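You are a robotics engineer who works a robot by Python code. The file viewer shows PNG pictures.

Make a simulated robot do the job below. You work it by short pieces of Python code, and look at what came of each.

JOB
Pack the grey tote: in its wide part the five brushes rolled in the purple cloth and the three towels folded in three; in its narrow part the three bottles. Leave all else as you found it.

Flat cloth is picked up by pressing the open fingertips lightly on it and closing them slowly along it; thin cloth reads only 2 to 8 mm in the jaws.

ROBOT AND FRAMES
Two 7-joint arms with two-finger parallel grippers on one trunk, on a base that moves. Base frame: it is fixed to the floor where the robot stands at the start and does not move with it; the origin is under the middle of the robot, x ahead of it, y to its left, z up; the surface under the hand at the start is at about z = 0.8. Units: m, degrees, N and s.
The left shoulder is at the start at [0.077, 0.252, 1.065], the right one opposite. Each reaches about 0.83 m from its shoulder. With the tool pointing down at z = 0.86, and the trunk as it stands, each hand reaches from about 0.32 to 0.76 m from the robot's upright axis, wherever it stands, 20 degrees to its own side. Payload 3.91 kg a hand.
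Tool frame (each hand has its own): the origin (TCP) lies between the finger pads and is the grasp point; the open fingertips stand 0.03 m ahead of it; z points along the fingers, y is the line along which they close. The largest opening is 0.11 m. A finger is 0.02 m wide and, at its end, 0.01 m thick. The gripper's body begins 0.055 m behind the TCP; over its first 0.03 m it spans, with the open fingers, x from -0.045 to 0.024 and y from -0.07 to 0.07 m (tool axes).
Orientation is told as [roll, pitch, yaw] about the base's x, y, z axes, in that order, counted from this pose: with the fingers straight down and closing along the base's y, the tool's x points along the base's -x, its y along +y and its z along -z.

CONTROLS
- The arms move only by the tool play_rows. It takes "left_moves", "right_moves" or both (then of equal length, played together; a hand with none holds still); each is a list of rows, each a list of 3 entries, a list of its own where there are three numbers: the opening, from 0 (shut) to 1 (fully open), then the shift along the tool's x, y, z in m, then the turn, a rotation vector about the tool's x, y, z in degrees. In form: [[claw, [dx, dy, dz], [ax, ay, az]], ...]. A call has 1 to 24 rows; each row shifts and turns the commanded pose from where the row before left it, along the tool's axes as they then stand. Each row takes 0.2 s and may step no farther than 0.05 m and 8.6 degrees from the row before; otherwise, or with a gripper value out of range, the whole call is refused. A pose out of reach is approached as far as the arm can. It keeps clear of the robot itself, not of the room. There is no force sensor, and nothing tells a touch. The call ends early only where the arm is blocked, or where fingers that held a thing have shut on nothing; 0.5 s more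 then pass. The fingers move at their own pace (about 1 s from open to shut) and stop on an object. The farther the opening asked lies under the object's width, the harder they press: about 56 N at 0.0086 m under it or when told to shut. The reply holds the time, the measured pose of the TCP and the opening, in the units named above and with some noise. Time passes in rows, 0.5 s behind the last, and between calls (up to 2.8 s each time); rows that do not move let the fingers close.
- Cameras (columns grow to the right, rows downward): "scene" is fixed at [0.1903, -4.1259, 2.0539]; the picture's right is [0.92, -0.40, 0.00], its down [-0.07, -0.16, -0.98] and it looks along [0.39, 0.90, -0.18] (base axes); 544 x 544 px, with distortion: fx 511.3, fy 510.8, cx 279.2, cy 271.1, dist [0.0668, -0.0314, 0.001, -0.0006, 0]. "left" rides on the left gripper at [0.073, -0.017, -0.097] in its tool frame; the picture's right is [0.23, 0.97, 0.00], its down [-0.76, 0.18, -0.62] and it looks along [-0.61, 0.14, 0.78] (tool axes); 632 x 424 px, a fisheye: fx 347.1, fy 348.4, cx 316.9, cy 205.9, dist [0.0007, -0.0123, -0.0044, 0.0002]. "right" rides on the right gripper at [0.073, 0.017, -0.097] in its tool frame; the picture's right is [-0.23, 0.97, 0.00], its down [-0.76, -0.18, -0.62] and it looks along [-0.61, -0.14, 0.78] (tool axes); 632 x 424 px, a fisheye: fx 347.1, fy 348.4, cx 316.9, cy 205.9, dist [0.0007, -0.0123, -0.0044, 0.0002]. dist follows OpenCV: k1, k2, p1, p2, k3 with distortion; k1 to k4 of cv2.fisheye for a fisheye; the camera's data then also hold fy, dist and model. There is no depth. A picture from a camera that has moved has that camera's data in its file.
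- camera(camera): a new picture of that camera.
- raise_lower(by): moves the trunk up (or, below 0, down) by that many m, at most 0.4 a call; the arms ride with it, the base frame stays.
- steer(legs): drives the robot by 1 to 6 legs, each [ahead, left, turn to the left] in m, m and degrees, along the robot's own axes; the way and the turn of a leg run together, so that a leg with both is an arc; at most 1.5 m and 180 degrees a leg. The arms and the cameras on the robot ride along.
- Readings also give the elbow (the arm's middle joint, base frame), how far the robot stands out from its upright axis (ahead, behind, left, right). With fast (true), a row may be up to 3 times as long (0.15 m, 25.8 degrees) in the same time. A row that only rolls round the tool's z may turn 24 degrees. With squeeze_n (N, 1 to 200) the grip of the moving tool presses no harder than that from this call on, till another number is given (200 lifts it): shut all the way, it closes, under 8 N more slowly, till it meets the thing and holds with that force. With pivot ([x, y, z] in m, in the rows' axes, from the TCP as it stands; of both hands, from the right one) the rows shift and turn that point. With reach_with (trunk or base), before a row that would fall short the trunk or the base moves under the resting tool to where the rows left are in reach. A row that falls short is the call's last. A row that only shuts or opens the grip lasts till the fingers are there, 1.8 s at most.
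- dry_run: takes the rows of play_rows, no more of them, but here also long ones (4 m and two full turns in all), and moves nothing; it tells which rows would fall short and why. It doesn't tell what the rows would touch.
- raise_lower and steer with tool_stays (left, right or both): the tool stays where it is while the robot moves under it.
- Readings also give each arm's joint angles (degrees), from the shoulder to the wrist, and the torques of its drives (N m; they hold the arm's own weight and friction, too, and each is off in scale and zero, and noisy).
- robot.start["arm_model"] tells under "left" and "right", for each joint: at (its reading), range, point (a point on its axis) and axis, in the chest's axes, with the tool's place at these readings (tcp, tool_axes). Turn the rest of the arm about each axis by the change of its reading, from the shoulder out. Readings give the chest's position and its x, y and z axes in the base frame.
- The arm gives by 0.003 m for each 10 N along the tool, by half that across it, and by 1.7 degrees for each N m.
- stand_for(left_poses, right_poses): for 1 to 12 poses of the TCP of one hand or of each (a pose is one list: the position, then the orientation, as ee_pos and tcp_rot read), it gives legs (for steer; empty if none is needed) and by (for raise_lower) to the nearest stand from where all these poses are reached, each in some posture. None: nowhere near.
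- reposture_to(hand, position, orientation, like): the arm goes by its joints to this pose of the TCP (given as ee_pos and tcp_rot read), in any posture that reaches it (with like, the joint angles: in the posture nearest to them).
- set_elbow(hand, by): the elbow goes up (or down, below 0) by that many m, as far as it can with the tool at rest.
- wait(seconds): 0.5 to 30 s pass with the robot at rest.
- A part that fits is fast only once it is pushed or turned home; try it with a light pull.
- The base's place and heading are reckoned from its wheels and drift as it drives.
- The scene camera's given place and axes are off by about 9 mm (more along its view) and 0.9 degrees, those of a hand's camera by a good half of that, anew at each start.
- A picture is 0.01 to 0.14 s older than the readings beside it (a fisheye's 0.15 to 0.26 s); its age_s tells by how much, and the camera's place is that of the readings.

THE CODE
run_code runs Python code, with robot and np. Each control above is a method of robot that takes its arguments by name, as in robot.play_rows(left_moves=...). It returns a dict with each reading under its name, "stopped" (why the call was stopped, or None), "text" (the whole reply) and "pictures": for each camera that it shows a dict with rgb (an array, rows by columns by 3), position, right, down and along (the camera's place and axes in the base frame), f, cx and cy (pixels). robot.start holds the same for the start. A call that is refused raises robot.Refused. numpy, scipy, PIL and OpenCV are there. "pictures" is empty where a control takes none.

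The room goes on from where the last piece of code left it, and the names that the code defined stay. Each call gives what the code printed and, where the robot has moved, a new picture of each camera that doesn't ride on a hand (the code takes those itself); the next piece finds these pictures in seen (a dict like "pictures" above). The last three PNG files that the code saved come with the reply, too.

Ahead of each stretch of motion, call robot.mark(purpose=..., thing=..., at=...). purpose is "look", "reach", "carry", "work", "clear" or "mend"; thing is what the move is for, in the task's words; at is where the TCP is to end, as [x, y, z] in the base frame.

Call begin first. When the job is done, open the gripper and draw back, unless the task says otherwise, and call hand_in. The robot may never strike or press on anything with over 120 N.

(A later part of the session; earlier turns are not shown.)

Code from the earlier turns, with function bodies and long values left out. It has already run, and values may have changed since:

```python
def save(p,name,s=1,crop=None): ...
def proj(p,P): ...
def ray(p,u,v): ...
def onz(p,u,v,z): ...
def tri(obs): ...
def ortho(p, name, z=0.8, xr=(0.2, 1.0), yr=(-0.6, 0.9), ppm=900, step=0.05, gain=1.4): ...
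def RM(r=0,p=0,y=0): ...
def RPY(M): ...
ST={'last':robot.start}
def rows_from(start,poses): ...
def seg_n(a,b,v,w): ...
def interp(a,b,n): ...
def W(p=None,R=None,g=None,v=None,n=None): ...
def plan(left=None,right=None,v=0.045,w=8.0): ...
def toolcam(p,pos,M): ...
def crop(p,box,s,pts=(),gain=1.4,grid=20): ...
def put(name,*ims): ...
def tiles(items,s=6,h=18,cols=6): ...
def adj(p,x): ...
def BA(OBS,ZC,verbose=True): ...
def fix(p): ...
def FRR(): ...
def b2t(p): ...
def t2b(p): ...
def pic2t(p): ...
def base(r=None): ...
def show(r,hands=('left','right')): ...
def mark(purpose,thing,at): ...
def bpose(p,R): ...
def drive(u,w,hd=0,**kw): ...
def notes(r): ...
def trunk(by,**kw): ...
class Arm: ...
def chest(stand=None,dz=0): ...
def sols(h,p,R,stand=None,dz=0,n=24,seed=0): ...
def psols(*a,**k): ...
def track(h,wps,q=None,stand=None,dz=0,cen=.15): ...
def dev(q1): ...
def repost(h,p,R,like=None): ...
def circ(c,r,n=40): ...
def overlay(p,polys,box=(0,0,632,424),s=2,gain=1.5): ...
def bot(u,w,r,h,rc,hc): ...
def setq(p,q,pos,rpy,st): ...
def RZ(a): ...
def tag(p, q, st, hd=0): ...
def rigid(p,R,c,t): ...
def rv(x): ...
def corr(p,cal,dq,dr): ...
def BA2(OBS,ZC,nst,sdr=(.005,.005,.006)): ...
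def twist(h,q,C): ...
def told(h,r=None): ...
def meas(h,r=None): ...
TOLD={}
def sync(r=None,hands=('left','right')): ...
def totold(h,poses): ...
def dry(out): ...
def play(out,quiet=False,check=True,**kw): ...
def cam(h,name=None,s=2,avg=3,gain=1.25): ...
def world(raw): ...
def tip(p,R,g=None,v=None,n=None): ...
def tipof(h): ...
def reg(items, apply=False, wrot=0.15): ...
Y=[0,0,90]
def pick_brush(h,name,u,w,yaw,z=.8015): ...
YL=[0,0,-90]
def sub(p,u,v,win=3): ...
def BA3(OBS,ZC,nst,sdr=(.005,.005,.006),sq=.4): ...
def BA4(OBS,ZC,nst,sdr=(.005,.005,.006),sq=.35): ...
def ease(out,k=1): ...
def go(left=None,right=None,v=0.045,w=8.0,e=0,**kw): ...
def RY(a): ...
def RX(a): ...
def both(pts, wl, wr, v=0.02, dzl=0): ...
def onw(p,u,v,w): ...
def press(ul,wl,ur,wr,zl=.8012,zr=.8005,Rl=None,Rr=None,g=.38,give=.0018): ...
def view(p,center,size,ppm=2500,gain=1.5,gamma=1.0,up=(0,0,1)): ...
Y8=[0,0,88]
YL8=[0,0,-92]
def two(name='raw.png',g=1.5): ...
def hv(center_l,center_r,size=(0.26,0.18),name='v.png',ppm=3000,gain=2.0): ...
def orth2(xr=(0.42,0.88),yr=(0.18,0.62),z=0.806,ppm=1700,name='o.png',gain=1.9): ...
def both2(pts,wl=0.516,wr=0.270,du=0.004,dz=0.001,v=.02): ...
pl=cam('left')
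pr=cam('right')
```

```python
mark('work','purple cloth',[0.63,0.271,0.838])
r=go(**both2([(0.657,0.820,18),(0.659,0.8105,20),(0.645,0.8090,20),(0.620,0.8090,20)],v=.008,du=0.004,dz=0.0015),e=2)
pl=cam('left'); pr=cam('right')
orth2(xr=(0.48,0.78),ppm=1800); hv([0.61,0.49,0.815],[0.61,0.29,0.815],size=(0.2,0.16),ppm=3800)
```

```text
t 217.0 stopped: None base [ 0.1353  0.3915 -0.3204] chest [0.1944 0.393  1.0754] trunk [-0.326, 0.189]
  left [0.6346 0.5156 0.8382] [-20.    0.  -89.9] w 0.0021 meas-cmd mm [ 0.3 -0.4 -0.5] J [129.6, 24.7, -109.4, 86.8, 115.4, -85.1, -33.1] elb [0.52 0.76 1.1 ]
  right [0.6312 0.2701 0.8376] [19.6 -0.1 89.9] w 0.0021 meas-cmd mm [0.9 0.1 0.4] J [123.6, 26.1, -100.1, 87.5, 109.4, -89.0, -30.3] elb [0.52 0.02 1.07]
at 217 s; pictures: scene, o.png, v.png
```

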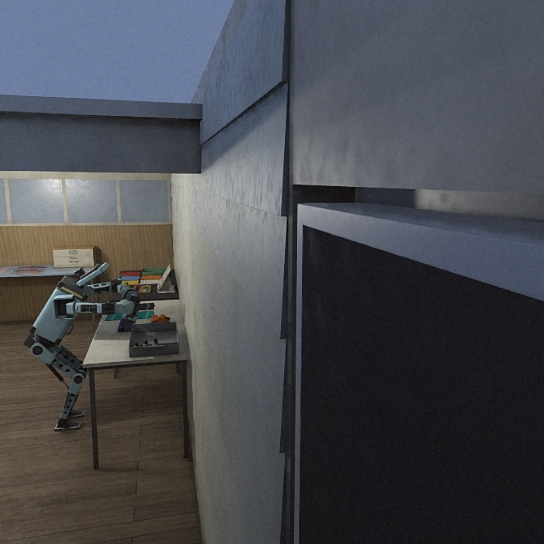

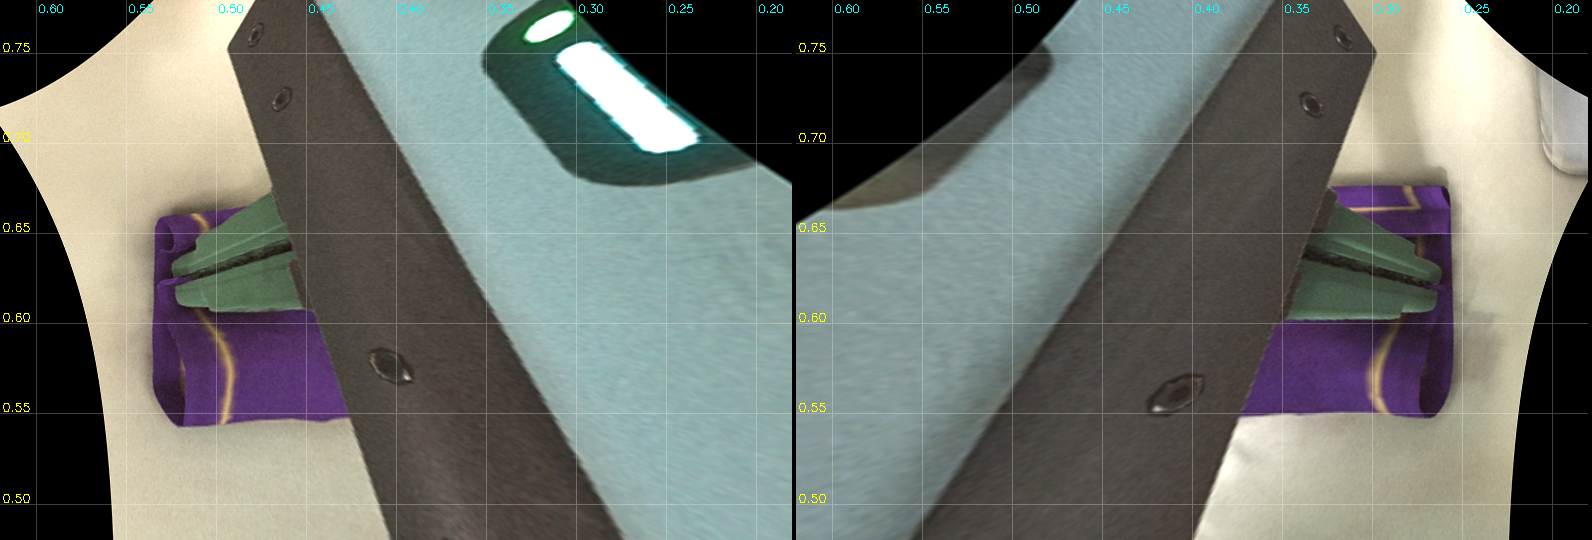

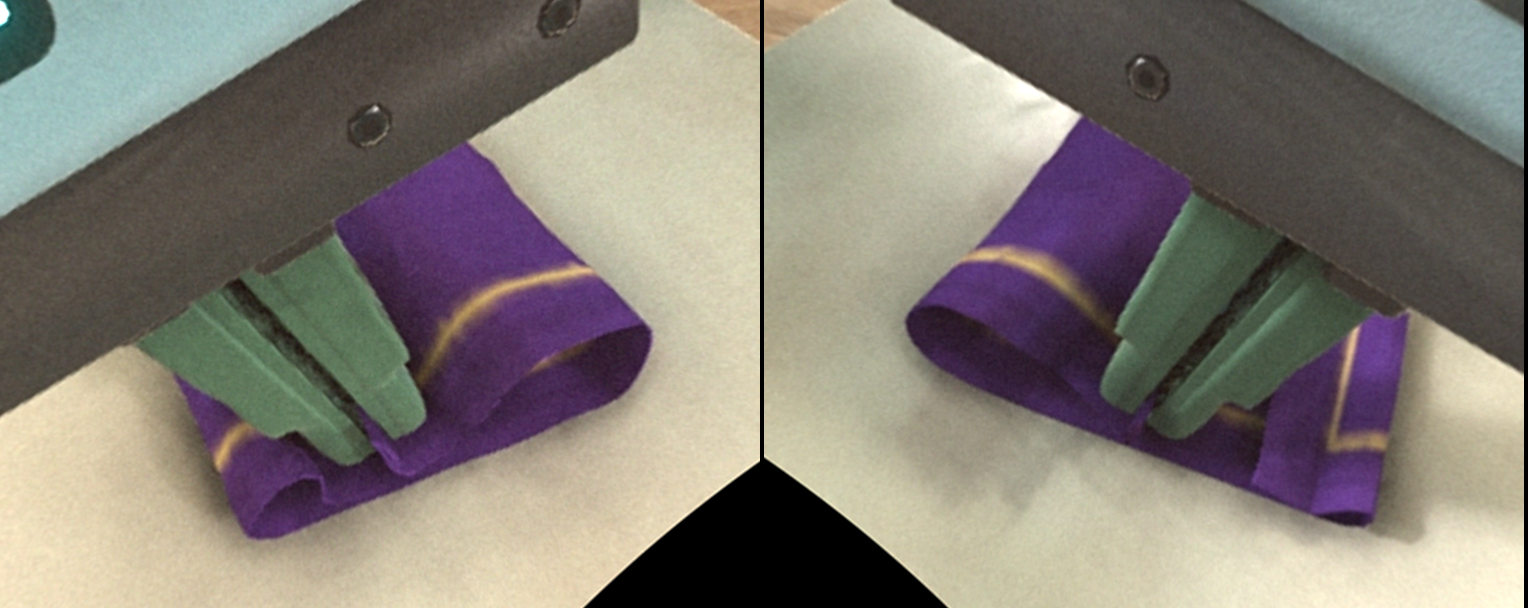

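```python
mark('work','purple cloth',[0.67,0.271,0.833])
r=go(left=[tip([0.6235,0.516,0.8085],RY(6)@RM(*YL),v=.01),tip([0.6235,0.516,0.8045],RY(0.5)@RM(*YL),v=.004)],
     right=[tip([0.620,0.270,0.8065],RY(6)@RM(*Y),v=.01),tip([0.620,0.270,0.8025],RY(0.5)@RM(*Y),v=.004)])
print(tipof('left'),tipof('right'))
pl=cam('left'); pr=cam('right')
hv([0.62,0.50,0.812],[0.62,0.28,0.812],size=(0.18,0.14),ppm=4200)
```

```text
t 218.2 stopped: None base [ 0.1353  0.3915 -0.3204] chest [0.194  0.393  1.0757] trunk [-0.326, 0.189]
  left [0.6235 0.5157 0.8356] [ -0.5  -0.3 -90.1] w 0.0021 meas-cmd mm [-0.3 -0.3  1.1] J [134.6, 30.1, -112.5, 105.7, 97.2, -71.7, -17.8] elb [0.51 0.79 1.12]
  right [0.6207 0.2707 0.8337] [ 0.3 -0.2 89.8] w 0.0021 meas-cmd mm [0.4 0.7 1.2] J [127.5, 31.6, -103.5, 105.9, 92.3, -77.1, -16.2] elb [ 0.51 -0.01  1.09]
[0.6232 0.5155 0.8056] [0.6205 0.2708 0.8037]
at 218 s; pictures: scene, v.png
```

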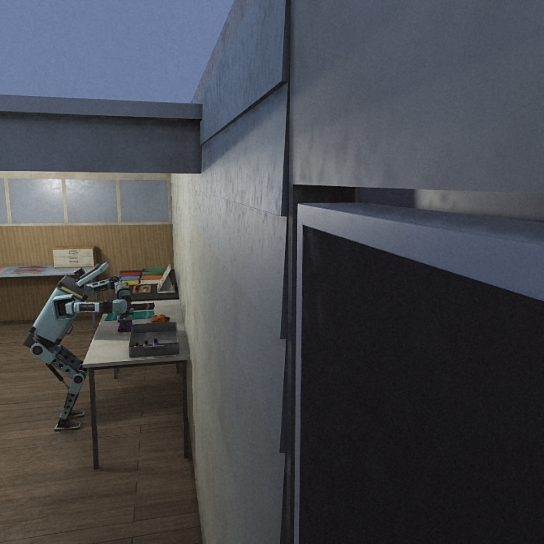

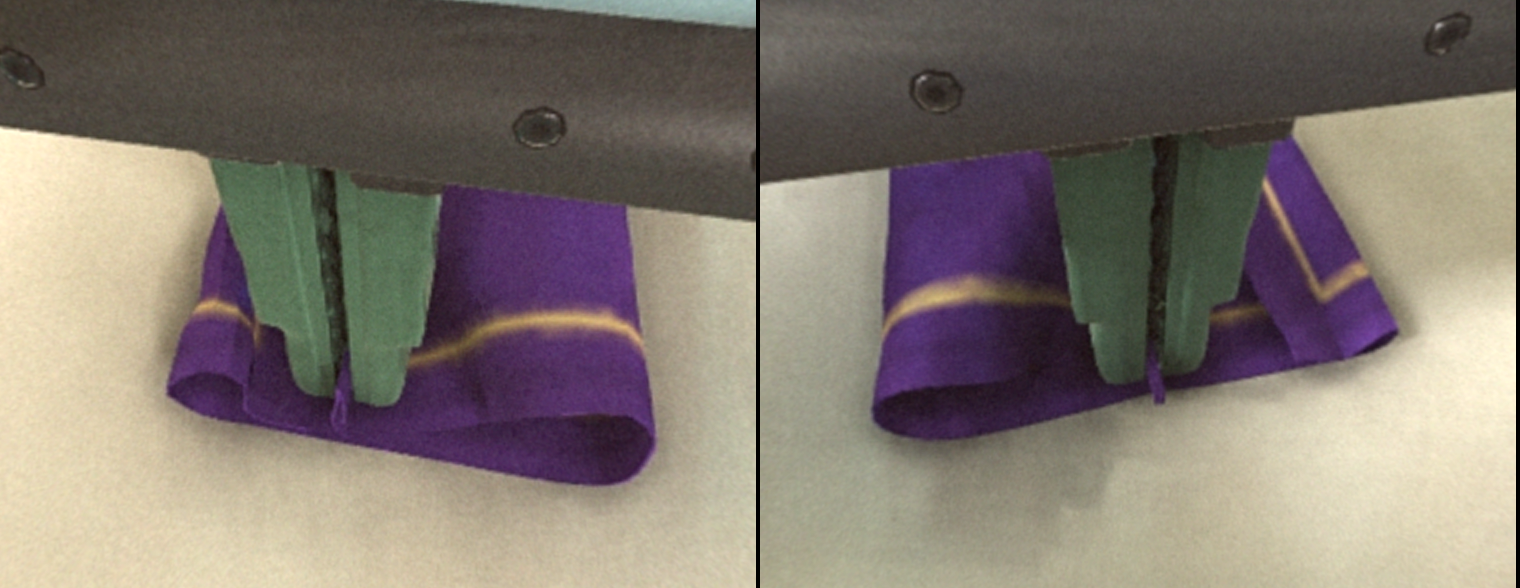

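```python
r=go(left=[tip([0.6235+0.051,0.516,0.8036],RY(0.5)@RM(*YL),0.104/0.11,n=12)],
     right=[tip([0.620+0.052,0.270,0.8016],RY(0.5)@RM(*Y),0.106/0.11,n=12)],e=2)
print(tipof('left'),tipof('right'))
pl=cam('left'); pr=cam('right')
hv([0.65,0.50,0.812],[0.65,0.28,0.812],size=(0.24,0.16),ppm=3200)
```

```text
t 221.5 stopped: None base [ 0.1354  0.3915 -0.3204] chest [0.1939 0.3929 1.0734] trunk [-0.326, 0.189]
  left [0.6747 0.5159 0.8358] [ -0.1  -0.2 -89.9] w 0.1023 meas-cmd mm [-0.  -0.1  2.2] J [133.1, 26.6, -111.6, 93.6, 99.5, -73.1, -26.2] elb [0.52 0.77 1.11]
  right [0.673  0.27   0.8329] [ 0.3 -0.1 89.9] w 0.1037 meas-cmd mm [ 0.7 -0.   1.3] J [126.8, 27.9, -102.7, 93.3, 94.2, -77.9, -25.3] elb [0.52 0.01 1.08]
[0.6747 0.5158 0.8058] [0.6728 0.27   0.8029]
at 222 s; pictures: scene, v.png
```

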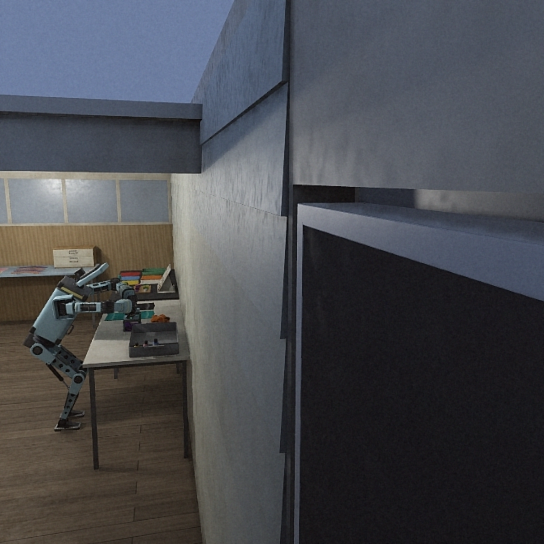

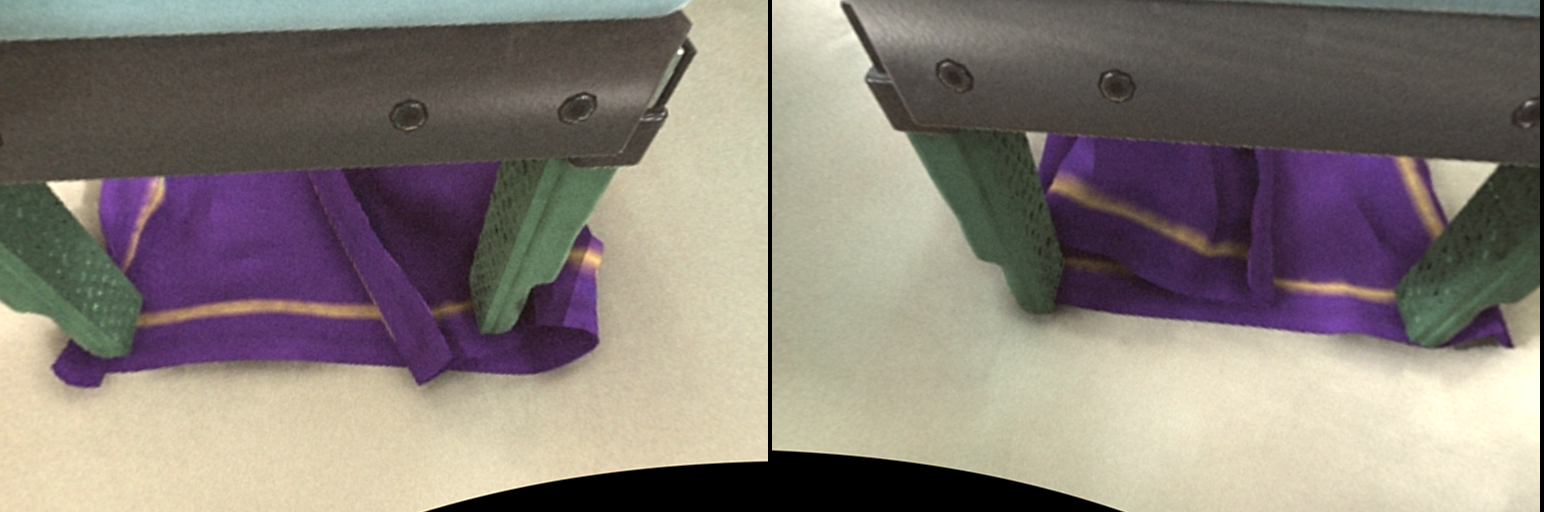

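```python
orth2(xr=(0.52,0.80),yr=(0.2,0.58),ppm=2100,z=0.803)
put('v.png',view(pl,[0.67,0.51,0.81],(0.22,0.11),7000,2.2))
put('v2.png',view(pr,[0.67,0.28,0.81],(0.22,0.11),7000,2.2))
```

```text
at 222 s; pictures: o.png, v.png, v2.png
```

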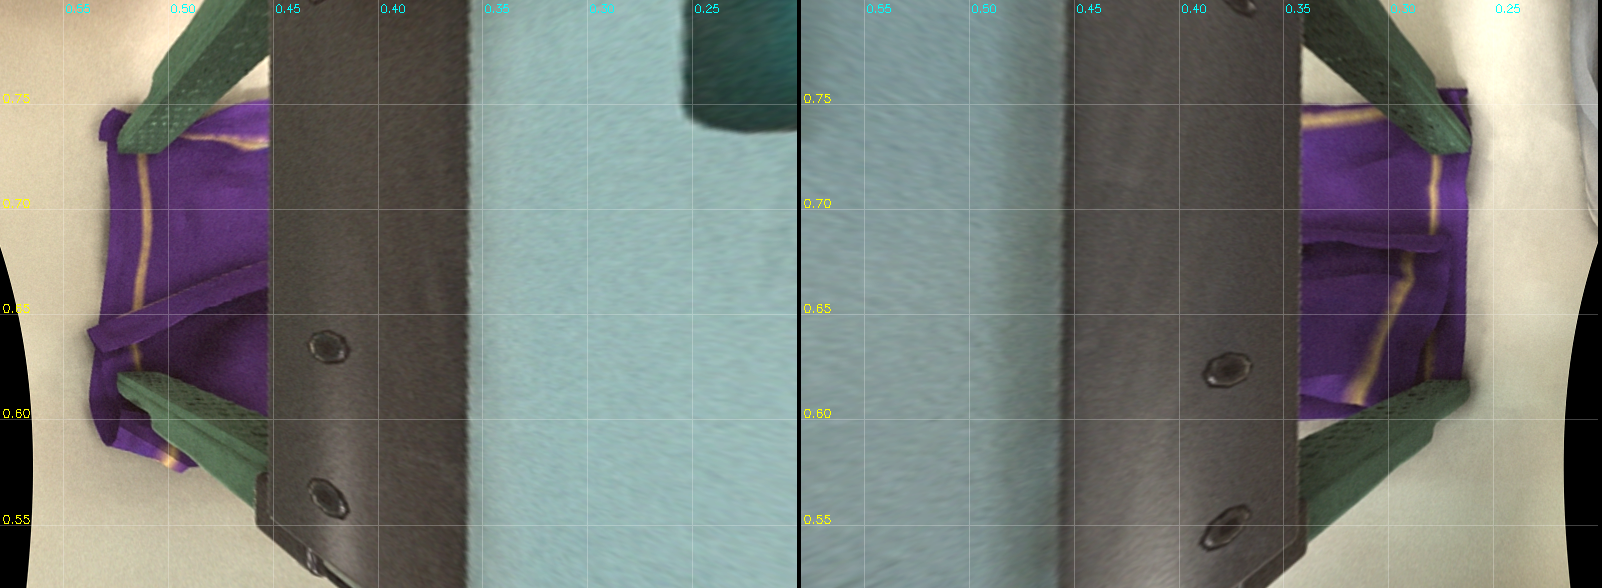

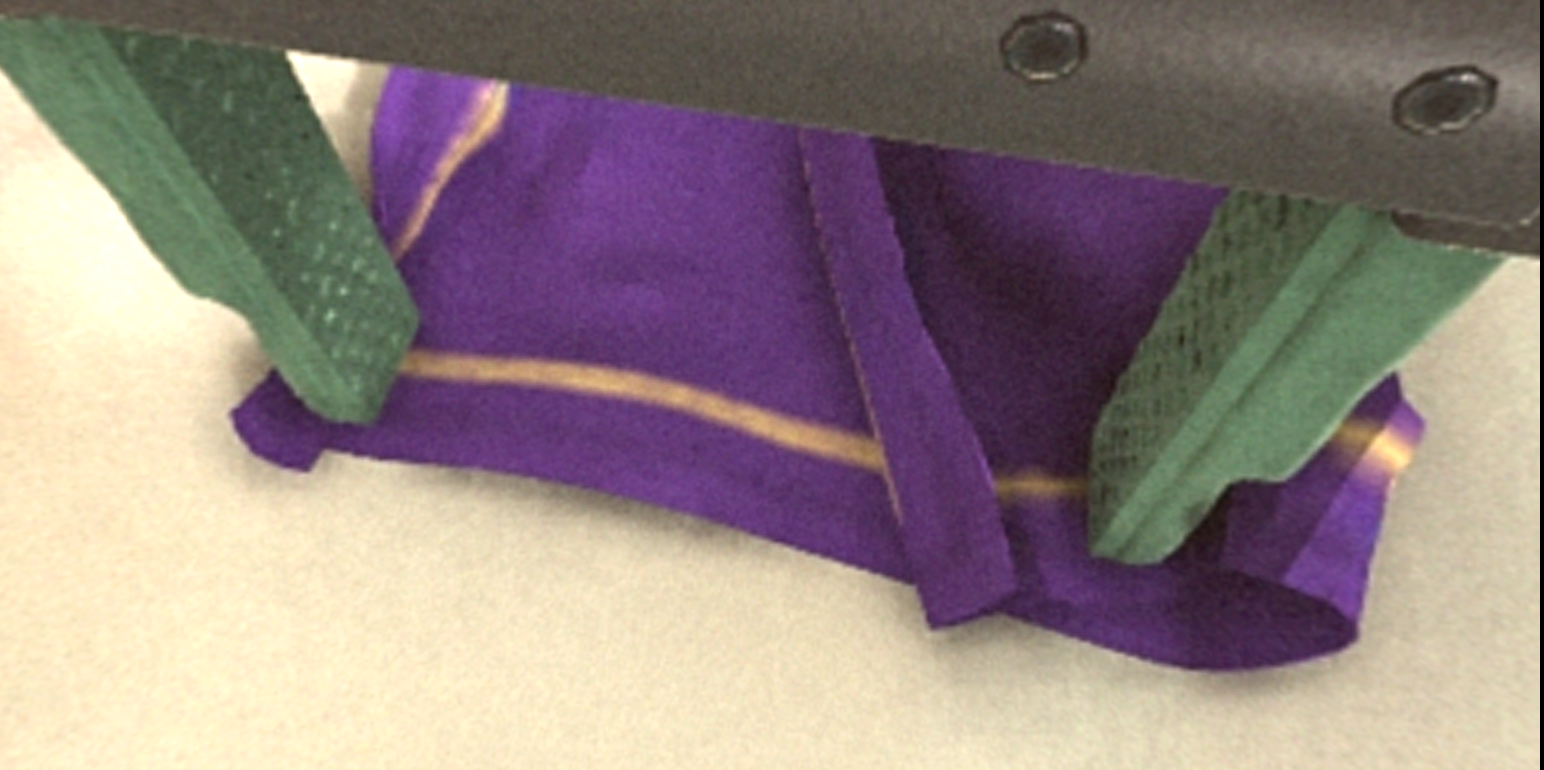

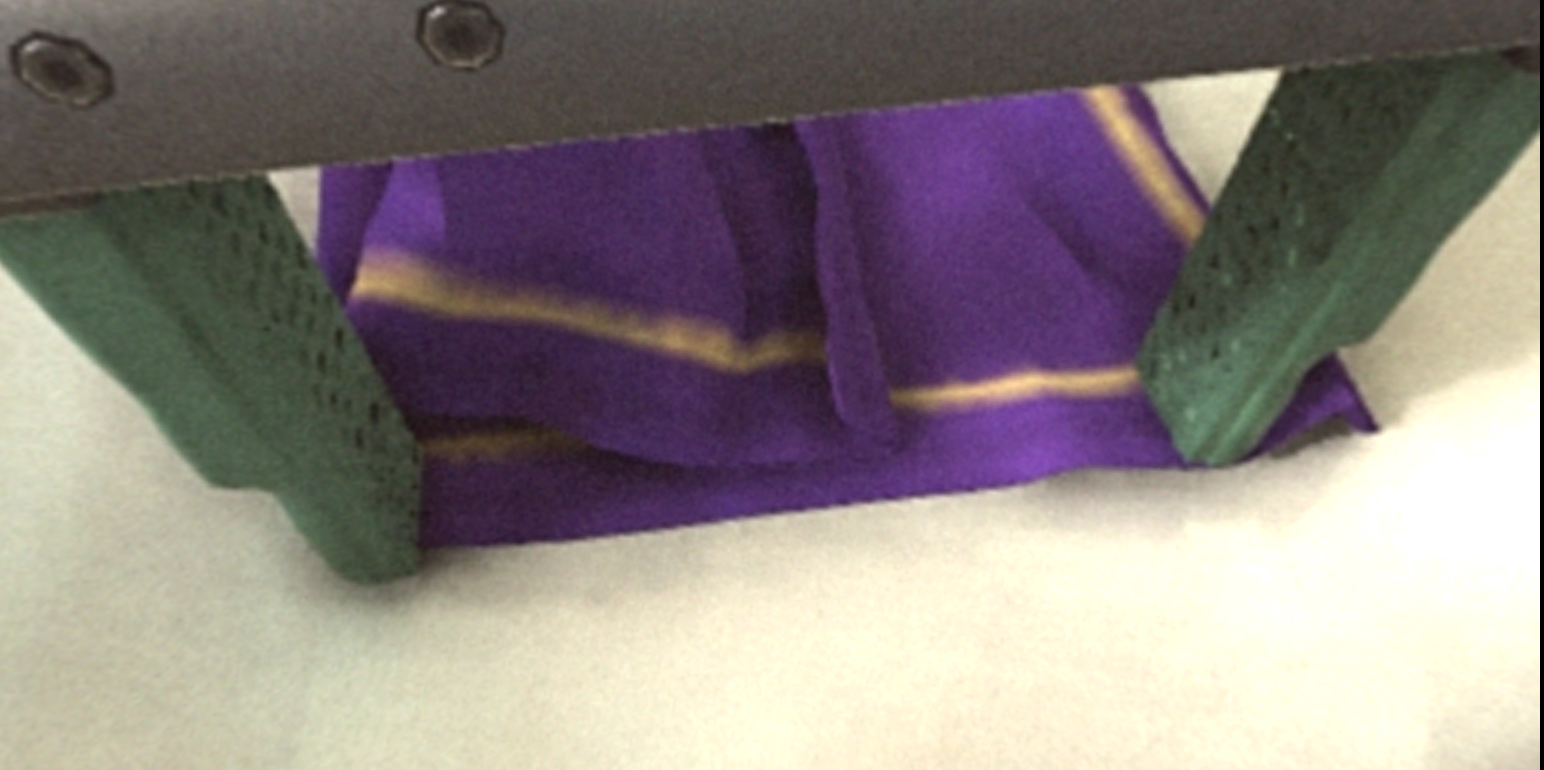

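```python
mark('reach','purple cloth',[0.64,0.30,0.91])
r=go(left=[tip([0.673,0.517,0.822],YL,v=.012),tip([0.660,0.525,0.855],RX(-6)@RM(*YL),0.9,v=.03),tip([0.640,0.53,0.885],RX(-14)@RM(*YL),0.85,v=.03)],
     right=[tip([0.671,0.268,0.820],Y,v=.012),tip([0.660,0.266,0.855],RX(4)@RM(*Y),0.9,v=.03),tip([0.645,0.275,0.885],RX(10)@RM(*Y),0.85,v=.03)],e=2)
pl=cam('left'); pr=cam('right')
orth2(xr=(0.52,0.82),yr=(0.2,0.58),ppm=2100,z=0.803)
hv([0.66,0.47,0.812],[0.66,0.32,0.812],size=(0.24,0.2),ppm=3200,gain=2.2)
```

```text
t 223.6 stopped: None base [ 0.1354  0.3915 -0.3204] chest [0.1944 0.3929 1.0739] trunk [-0.326, 0.189]
  left [0.6402 0.5375 0.9133] [ -0.1 -14.1 -90. ] w 0.0935 meas-cmd mm [ 0.2  0.3 -0.8] J [138.5, 41.1, -105.2, 105.9, 107.8, -70.3, -29.0] elb [0.47 0.84 1.13]
  right [0.6455 0.2696 0.9152] [ -0.1 -10.   89.9] w 0.0931 meas-cmd mm [ 0.5 -0.2  0.6] J [132.4, 36.0, -96.2, 102.8, 102.4, -77.5, -24.3] elb [ 0.49 -0.03  1.11]
at 224 s; pictures: scene, o.png, v.png
```

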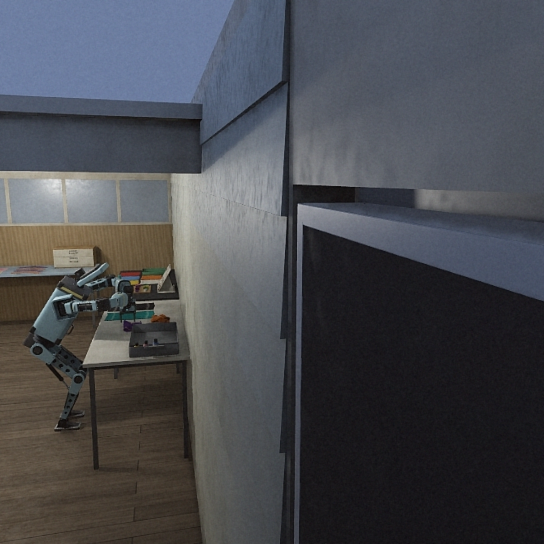

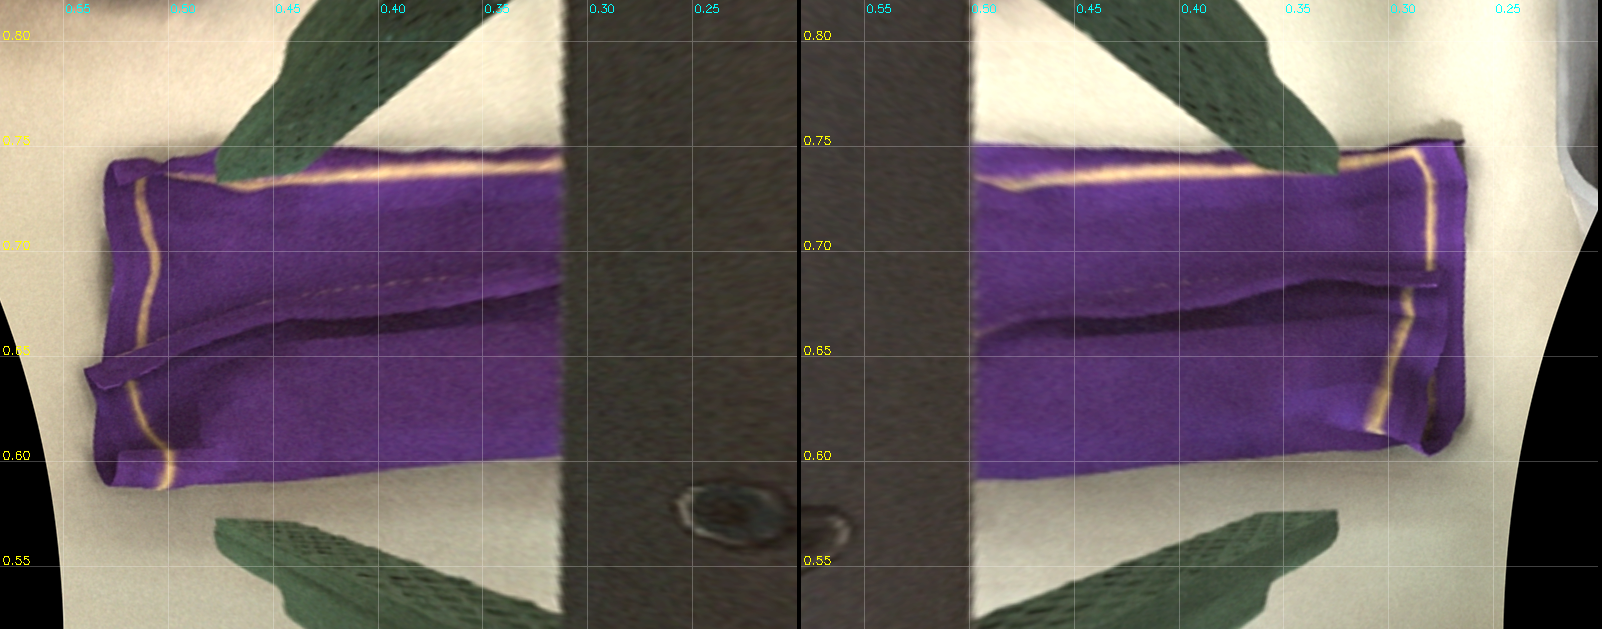

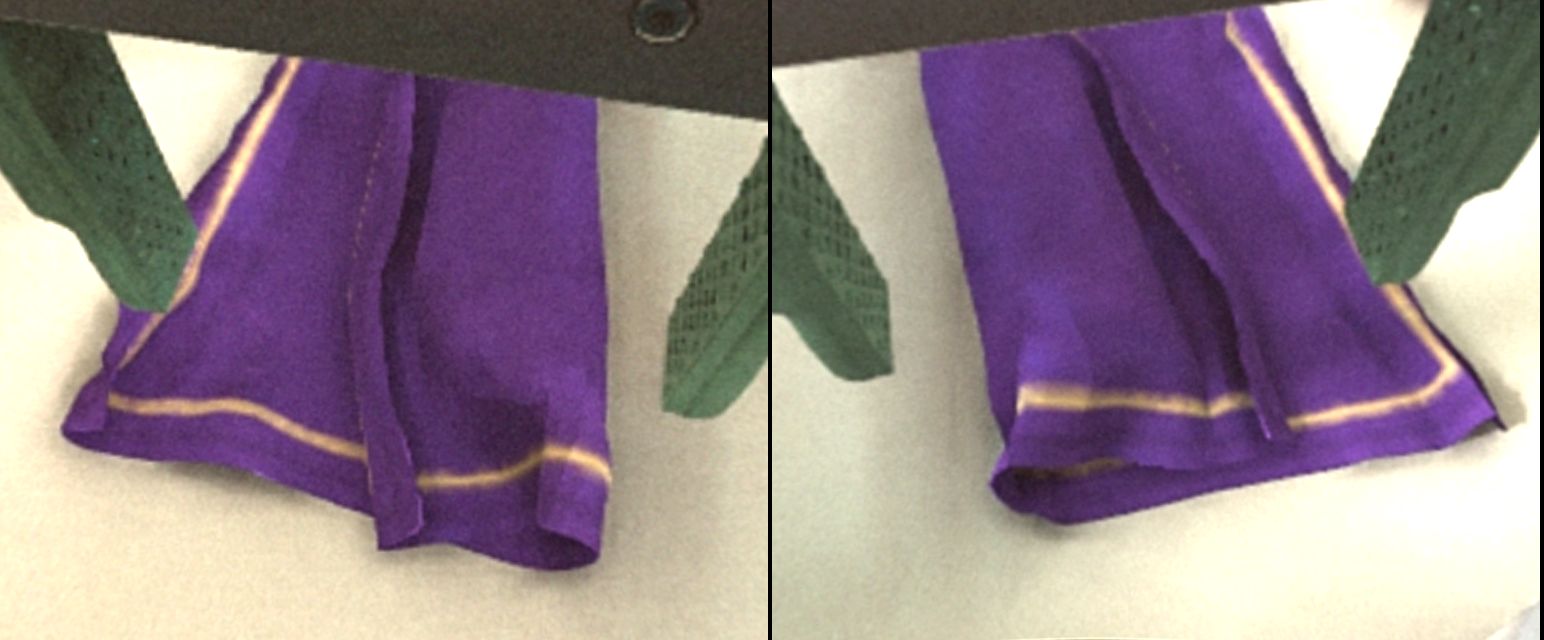

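```python
LEAN=10.
def RH(h,th,lean=None):
    ln=LEAN if lean is None else lean
    return RY(th)@(RX(-ln)@RM(*YL) if h=='left' else RX(ln)@RM(*Y))
WH={'left':0.428,'right':0.342};DZ={'left':0.002,'right':0.}
def rp(h,uc,zc,th,d,g=None,v=None,n=None):
    # fingertip centre d beyond the roll's axis (uc,zc), hand tilted th
    a=np.radians(th)
    return tip([uc-d*np.sin(a),WH[h],zc-d*np.cos(a)+DZ[h]],RH(h,th),g,v,n)
print(RH('left',0)[:,2],RH('right',0)[:,2],RH('right',30)[:,2])
def tst(Lw,Rw):
    o=plan(left=Lw,right=Rw)
    n=len(o['left']);idx=list(range(n)) if n<=24 else sorted(set(np.round(np.linspace(0,n-1,24)).astype(int)))
    T={h:totold(h,o[h])[0] for h in o}
    r=robot.dry_run(**{h+'_moves':rows_from(TOLD[h],[T[h][i] for i in idx]) for h in o});print(n,r['text'][:700])
s0=lambda h:[rp(h,0.646,0.86,0,0.016,0.98),rp(h,0.646,0.8215,0,0.016),rp(h,0.612,0.8215,0,0.016,0.35),rp(h,0.63,0.835,42,0.016)]
tst(s0('left'),s0('right'))
tst(s0('left')+[rp('left',0.63,0.835,42,0.016),rp('left',0.66,0.838,-46,0.012)],s0('right')+[rp('right',0.63,0.838,-46,0.012),rp('right',0.66,0.838,46,0.012)])
```

```text
[ 0.     -0.1736 -0.9848] [ 0.      0.1736 -0.9848] [-0.4924  0.1736 -0.8529]
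11 every row is in reach
34 every row is in reach
at 224 s; pictures: scene
```

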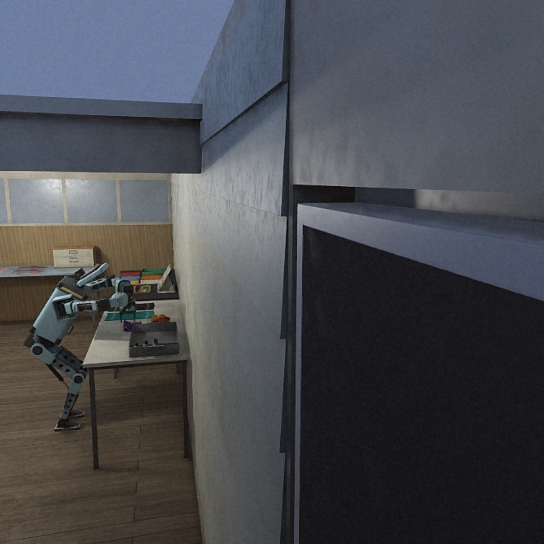

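```python
for gap in (0.076,0.066,0.056,0.04):
    WH={'left':0.385+gap/2,'right':0.385-gap/2}
    print(gap,end=' ');tst(s0('left'),s0('right'))
WH={'left':0.428,'right':0.342}
```

```text
0.076 11 every row is in reach
0.066 11 every row is in reach
0.056 11 every row is in reach
0.04 11 every row is in reach
at 224 s; pictures: scene
```

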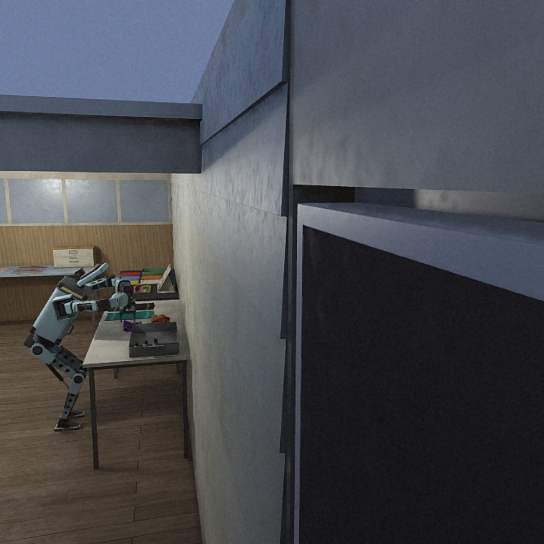

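```python
LEAN=13.;WH={'left':0.430,'right':0.340}
mark('reach','brushes in the purple cloth',[0.646,0.335,0.835])
r=go(left=[rp('left',0.644,0.866,0,0.016,0.985,v=.035),rp('left',0.644,0.832,0,0.016,v=.02),rp('left',0.644,0.8224,0,0.016,v=.008)],
     right=[rp('right',0.647,0.866,0,0.016,0.985,v=.035),rp('right',0.647,0.832,0,0.016,v=.02),rp('right',0.647,0.8222,0,0.016,v=.008)],e=2)
print(tipof('left'),tipof('right'))
pl=cam('left'); pr=cam('right')
hv([0.65,0.46,0.812],[0.65,0.31,0.812],size=(0.22,0.16),ppm=3500,gain=2.2)
```

```text
t 225.8 stopped: None base [ 0.1353  0.3915 -0.3204] chest [0.1944 0.393  1.0736] trunk [-0.326, 0.189]
  left [0.6442 0.4366 0.8367] [ -0.1 -13.1 -89.9] w 0.1085 meas-cmd mm [ 0.2 -0.1 -0.9] J [130.9, 24.0, -108.2, 98.3, 100.7, -62.3, -19.2] elb [0.53 0.75 1.1 ]
  right [0.6483 0.3337 0.8353] [ -0.4 -12.7  89.9] w 0.1081 meas-cmd mm [ 1.3  0.4 -0.1] J [124.2, 27.0, -99.4, 98.4, 95.0, -67.9, -19.9] elb [0.52 0.02 1.07]
[0.6442 0.4298 0.8075] [0.6485 0.3403 0.8061]
at 226 s; pictures: scene, v.png
```

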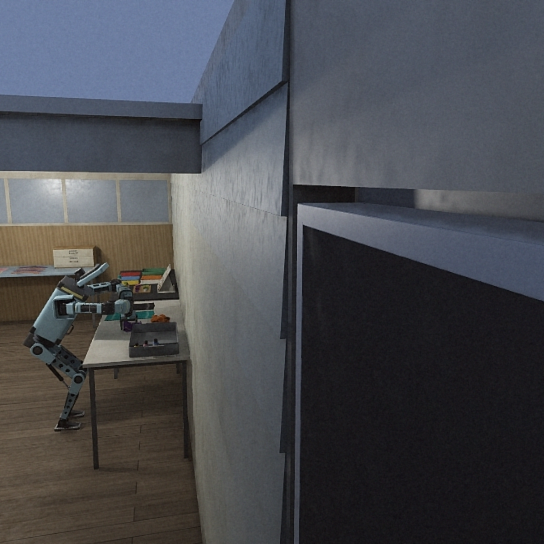

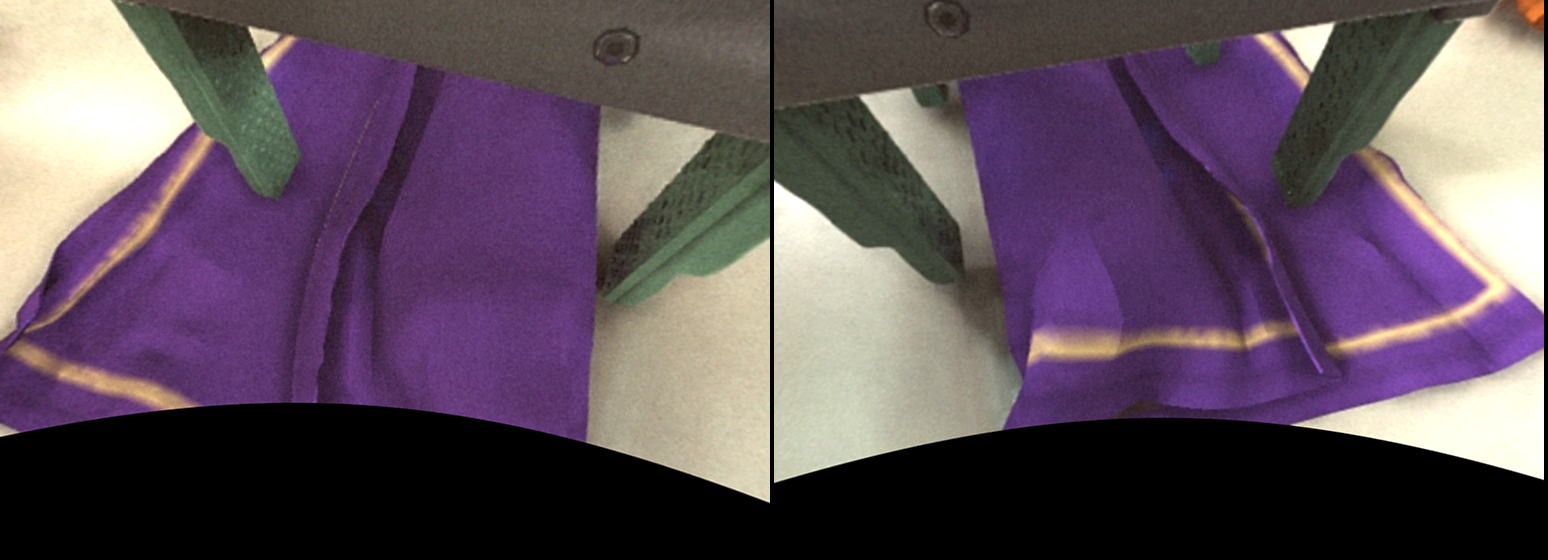

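```python
mark('work','brushes in the purple cloth',[0.612,0.335,0.835])
r=go(left=[rp('left',0.610,0.8224,0,0.016,0.036/0.11,n=11),rp('left',0.610,0.8224,0,0.016,0.2,n=2)],
     right=[rp('right',0.611,0.8218,0,0.016,0.036/0.11,n=11),rp('right',0.611,0.8218,0,0.016,0.2,n=2)],squeeze_n=14)
pl=cam('left'); pr=cam('right')
hv([0.65,0.46,0.812],[0.65,0.31,0.812],size=(0.24,0.17),ppm=3200,gain=2.2)
orth2(xr=(0.52,0.82),yr=(0.2,0.58),ppm=2100,z=0.803)
```

```text
t 231.4 stopped: None base [ 0.1355  0.3914 -0.3204] chest [0.1953 0.3929 1.0744] trunk [-0.326, 0.189]
  left [0.615  0.4373 0.838 ] [  0.2 -13.1 -89.9] w 0.0353 meas-cmd mm [5.  0.5 0.4] J [132.3, 25.6, -109.2, 105.5, 98.2, -60.7, -13.2] elb [0.52 0.76 1.11]
  right [0.615  0.334  0.8372] [ -0.3 -13.   90.1] w 0.0356 meas-cmd mm [4.  0.8 2.2] J [124.4, 29.3, -99.4, 106.4, 92.7, -67.5, -13.9] elb [0.52 0.   1.07]
at 232 s; pictures: scene, v.png, o.png
```

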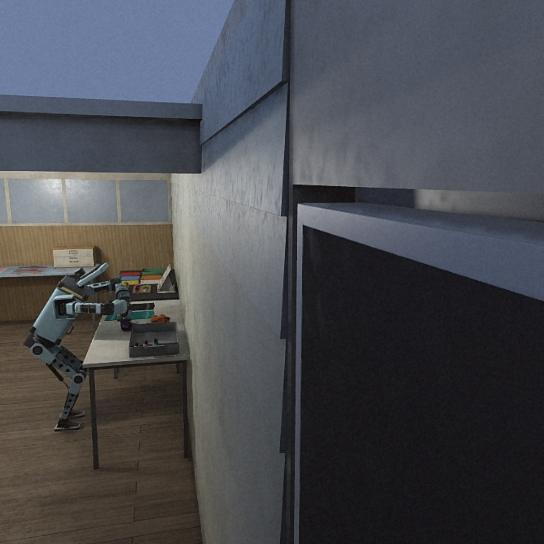

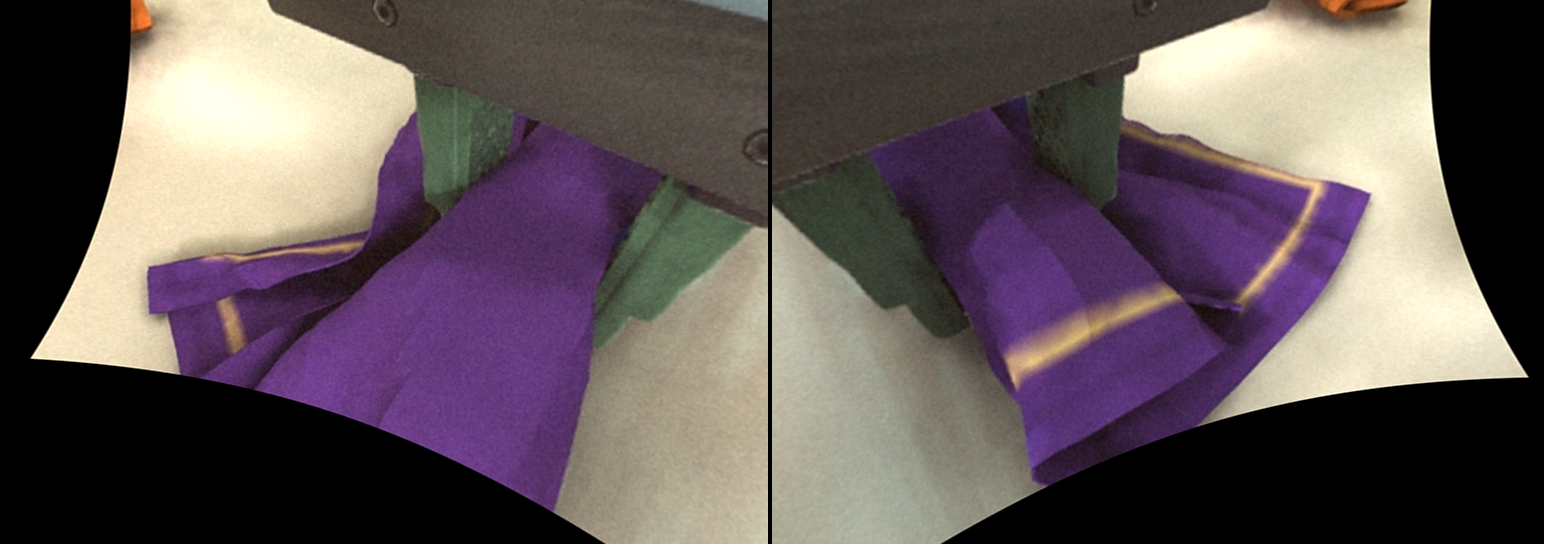

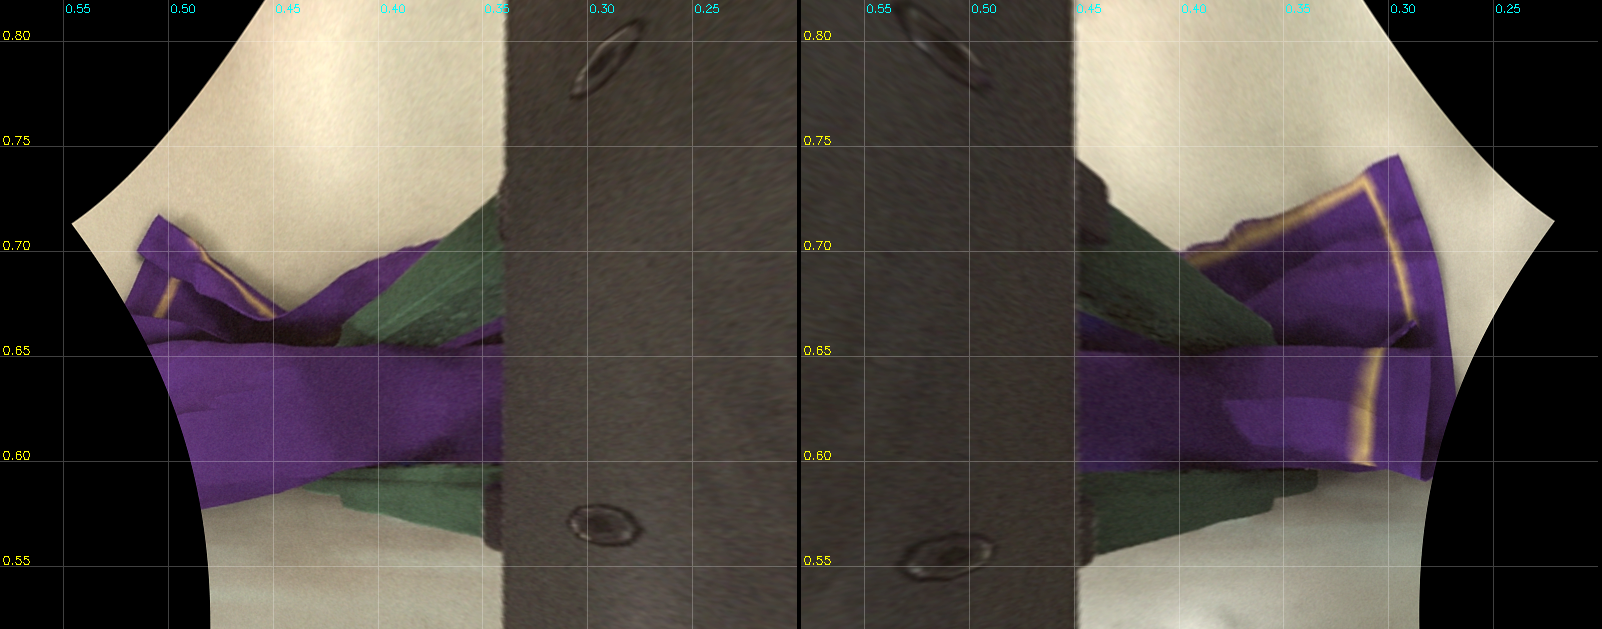

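```python
r=robot.camera(camera='scene');print(r['text'][:1500]);print(list(r.keys()))
print(ST['last']['text'])
two(g=2.2)
put('v.png',view(pl,[0.65,0.43,0.815],(0.14,0.10),7500,3.0),view(pr,[0.65,0.34,0.815],(0.14,0.10),7500,3.0))
```

```text
taken
['stopped', 'text', 'taken', 'pictures']
clock: 231.4
left_ee_pos: [0.6853, 0.3238, 0.8383]
left_tcp_rot: [0.0, -13.0, -100.0]
left_width: 0.0353
left_joint angles: [132.3, 25.6, -109.2, 105.5, 98.2, -60.7, -13.2]
left_joint torques: [14.68, 0.1, 6.0, 2.39, 1.71, -0.54, 0.06]
left_elbow: [0.652, 0.6599, 1.109]
right_ee_pos: [0.669, 0.2267, 0.8404]
right_tcp_rot: [-0.2, -14.3, 79.7]
right_width: 0.0356
right_joint angles: [124.4, 29.3, -99.4, 106.4, 92.7, -67.5, -13.9]
right_joint torques: [15.92, 0.05, 7.11, 1.7, 0.86, -0.3, 0.05]
right_elbow: [0.5109, -0.086, 1.071]
left joints allow a turn about the tool's z of: [160.0, -210.0]
right joints allow a turn about the tool's z of: [210.0, -150.0]
trunk travel left (down, up): [-0.326, 0.189]
robot x, y, heading: [0.206, 0.3632, -10.6]
stands out: [0.53, 0.31, 0.44, 0.46]
chest position: [0.2651, 0.354, 1.0744]
chest axes: [[0.8324, -0.1521, -0.5329], [0.1798, 0.9837, 0.0], [0.5242, -0.0958, 0.8462]]
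at 232 s; pictures: raw.png
```

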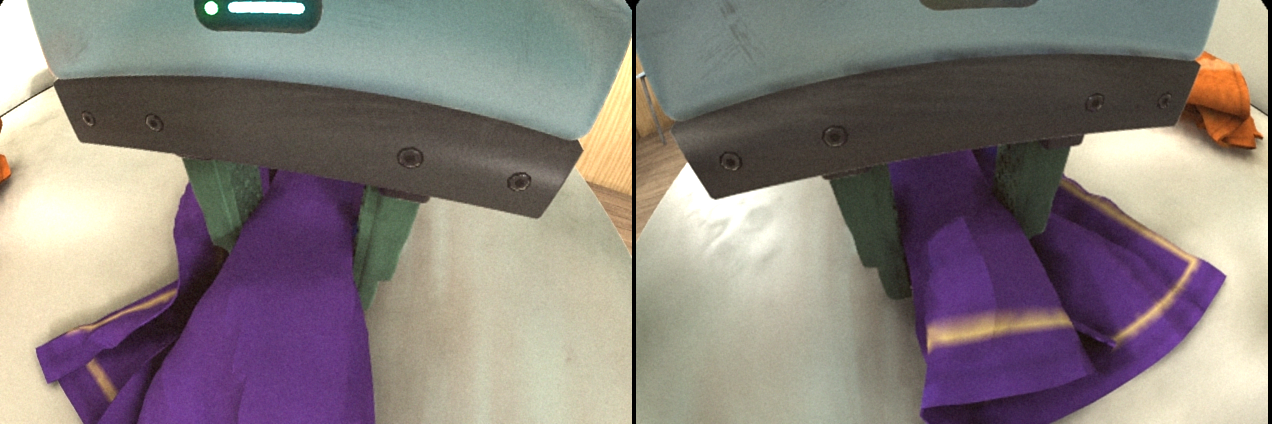

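```python
mark('mend','purple cloth',[0.655,0.335,0.835])
r=go(left=[rp('left',0.655,0.8212,0.6,0.016,0.106/0.11,n=10)],
     right=[rp('right',0.655,0.8212,0.6,0.016,0.106/0.11,n=10)],e=2)
print(tipof('left'),tipof('right'))
pl=cam('left'); pr=cam('right')
hv([0.67,0.46,0.812],[0.67,0.31,0.812],size=(0.24,0.17),ppm=3200,gain=2.2)
orth2(xr=(0.52,0.82),yr=(0.2,0.58),ppm=2100,z=0.803)
```

```text
t 234.5 stopped: None base [ 0.1354  0.3915 -0.3204] chest [0.194  0.3928 1.0757] trunk [-0.326, 0.189]
  left [0.6551 0.4365 0.8374] [ -0.5 -12.9 -90.2] w 0.1071 meas-cmd mm [-0.  -0.3  0.9] J [129.6, 23.2, -107.2, 94.9, 101.5, -63.6, -22.2] elb [0.53 0.75 1.1 ]
  right [0.6565 0.3334 0.8353] [  0.6 -13.1  89.9] w 0.1046 meas-cmd mm [1.4 0.1 0.9] J [123.0, 26.5, -98.5, 95.6, 96.0, -68.5, -22.4] elb [0.52 0.02 1.07]
[0.6548 0.4298 0.8081] [0.6562 0.3402 0.8061]
at 235 s; pictures: scene, v.png, o.png
```

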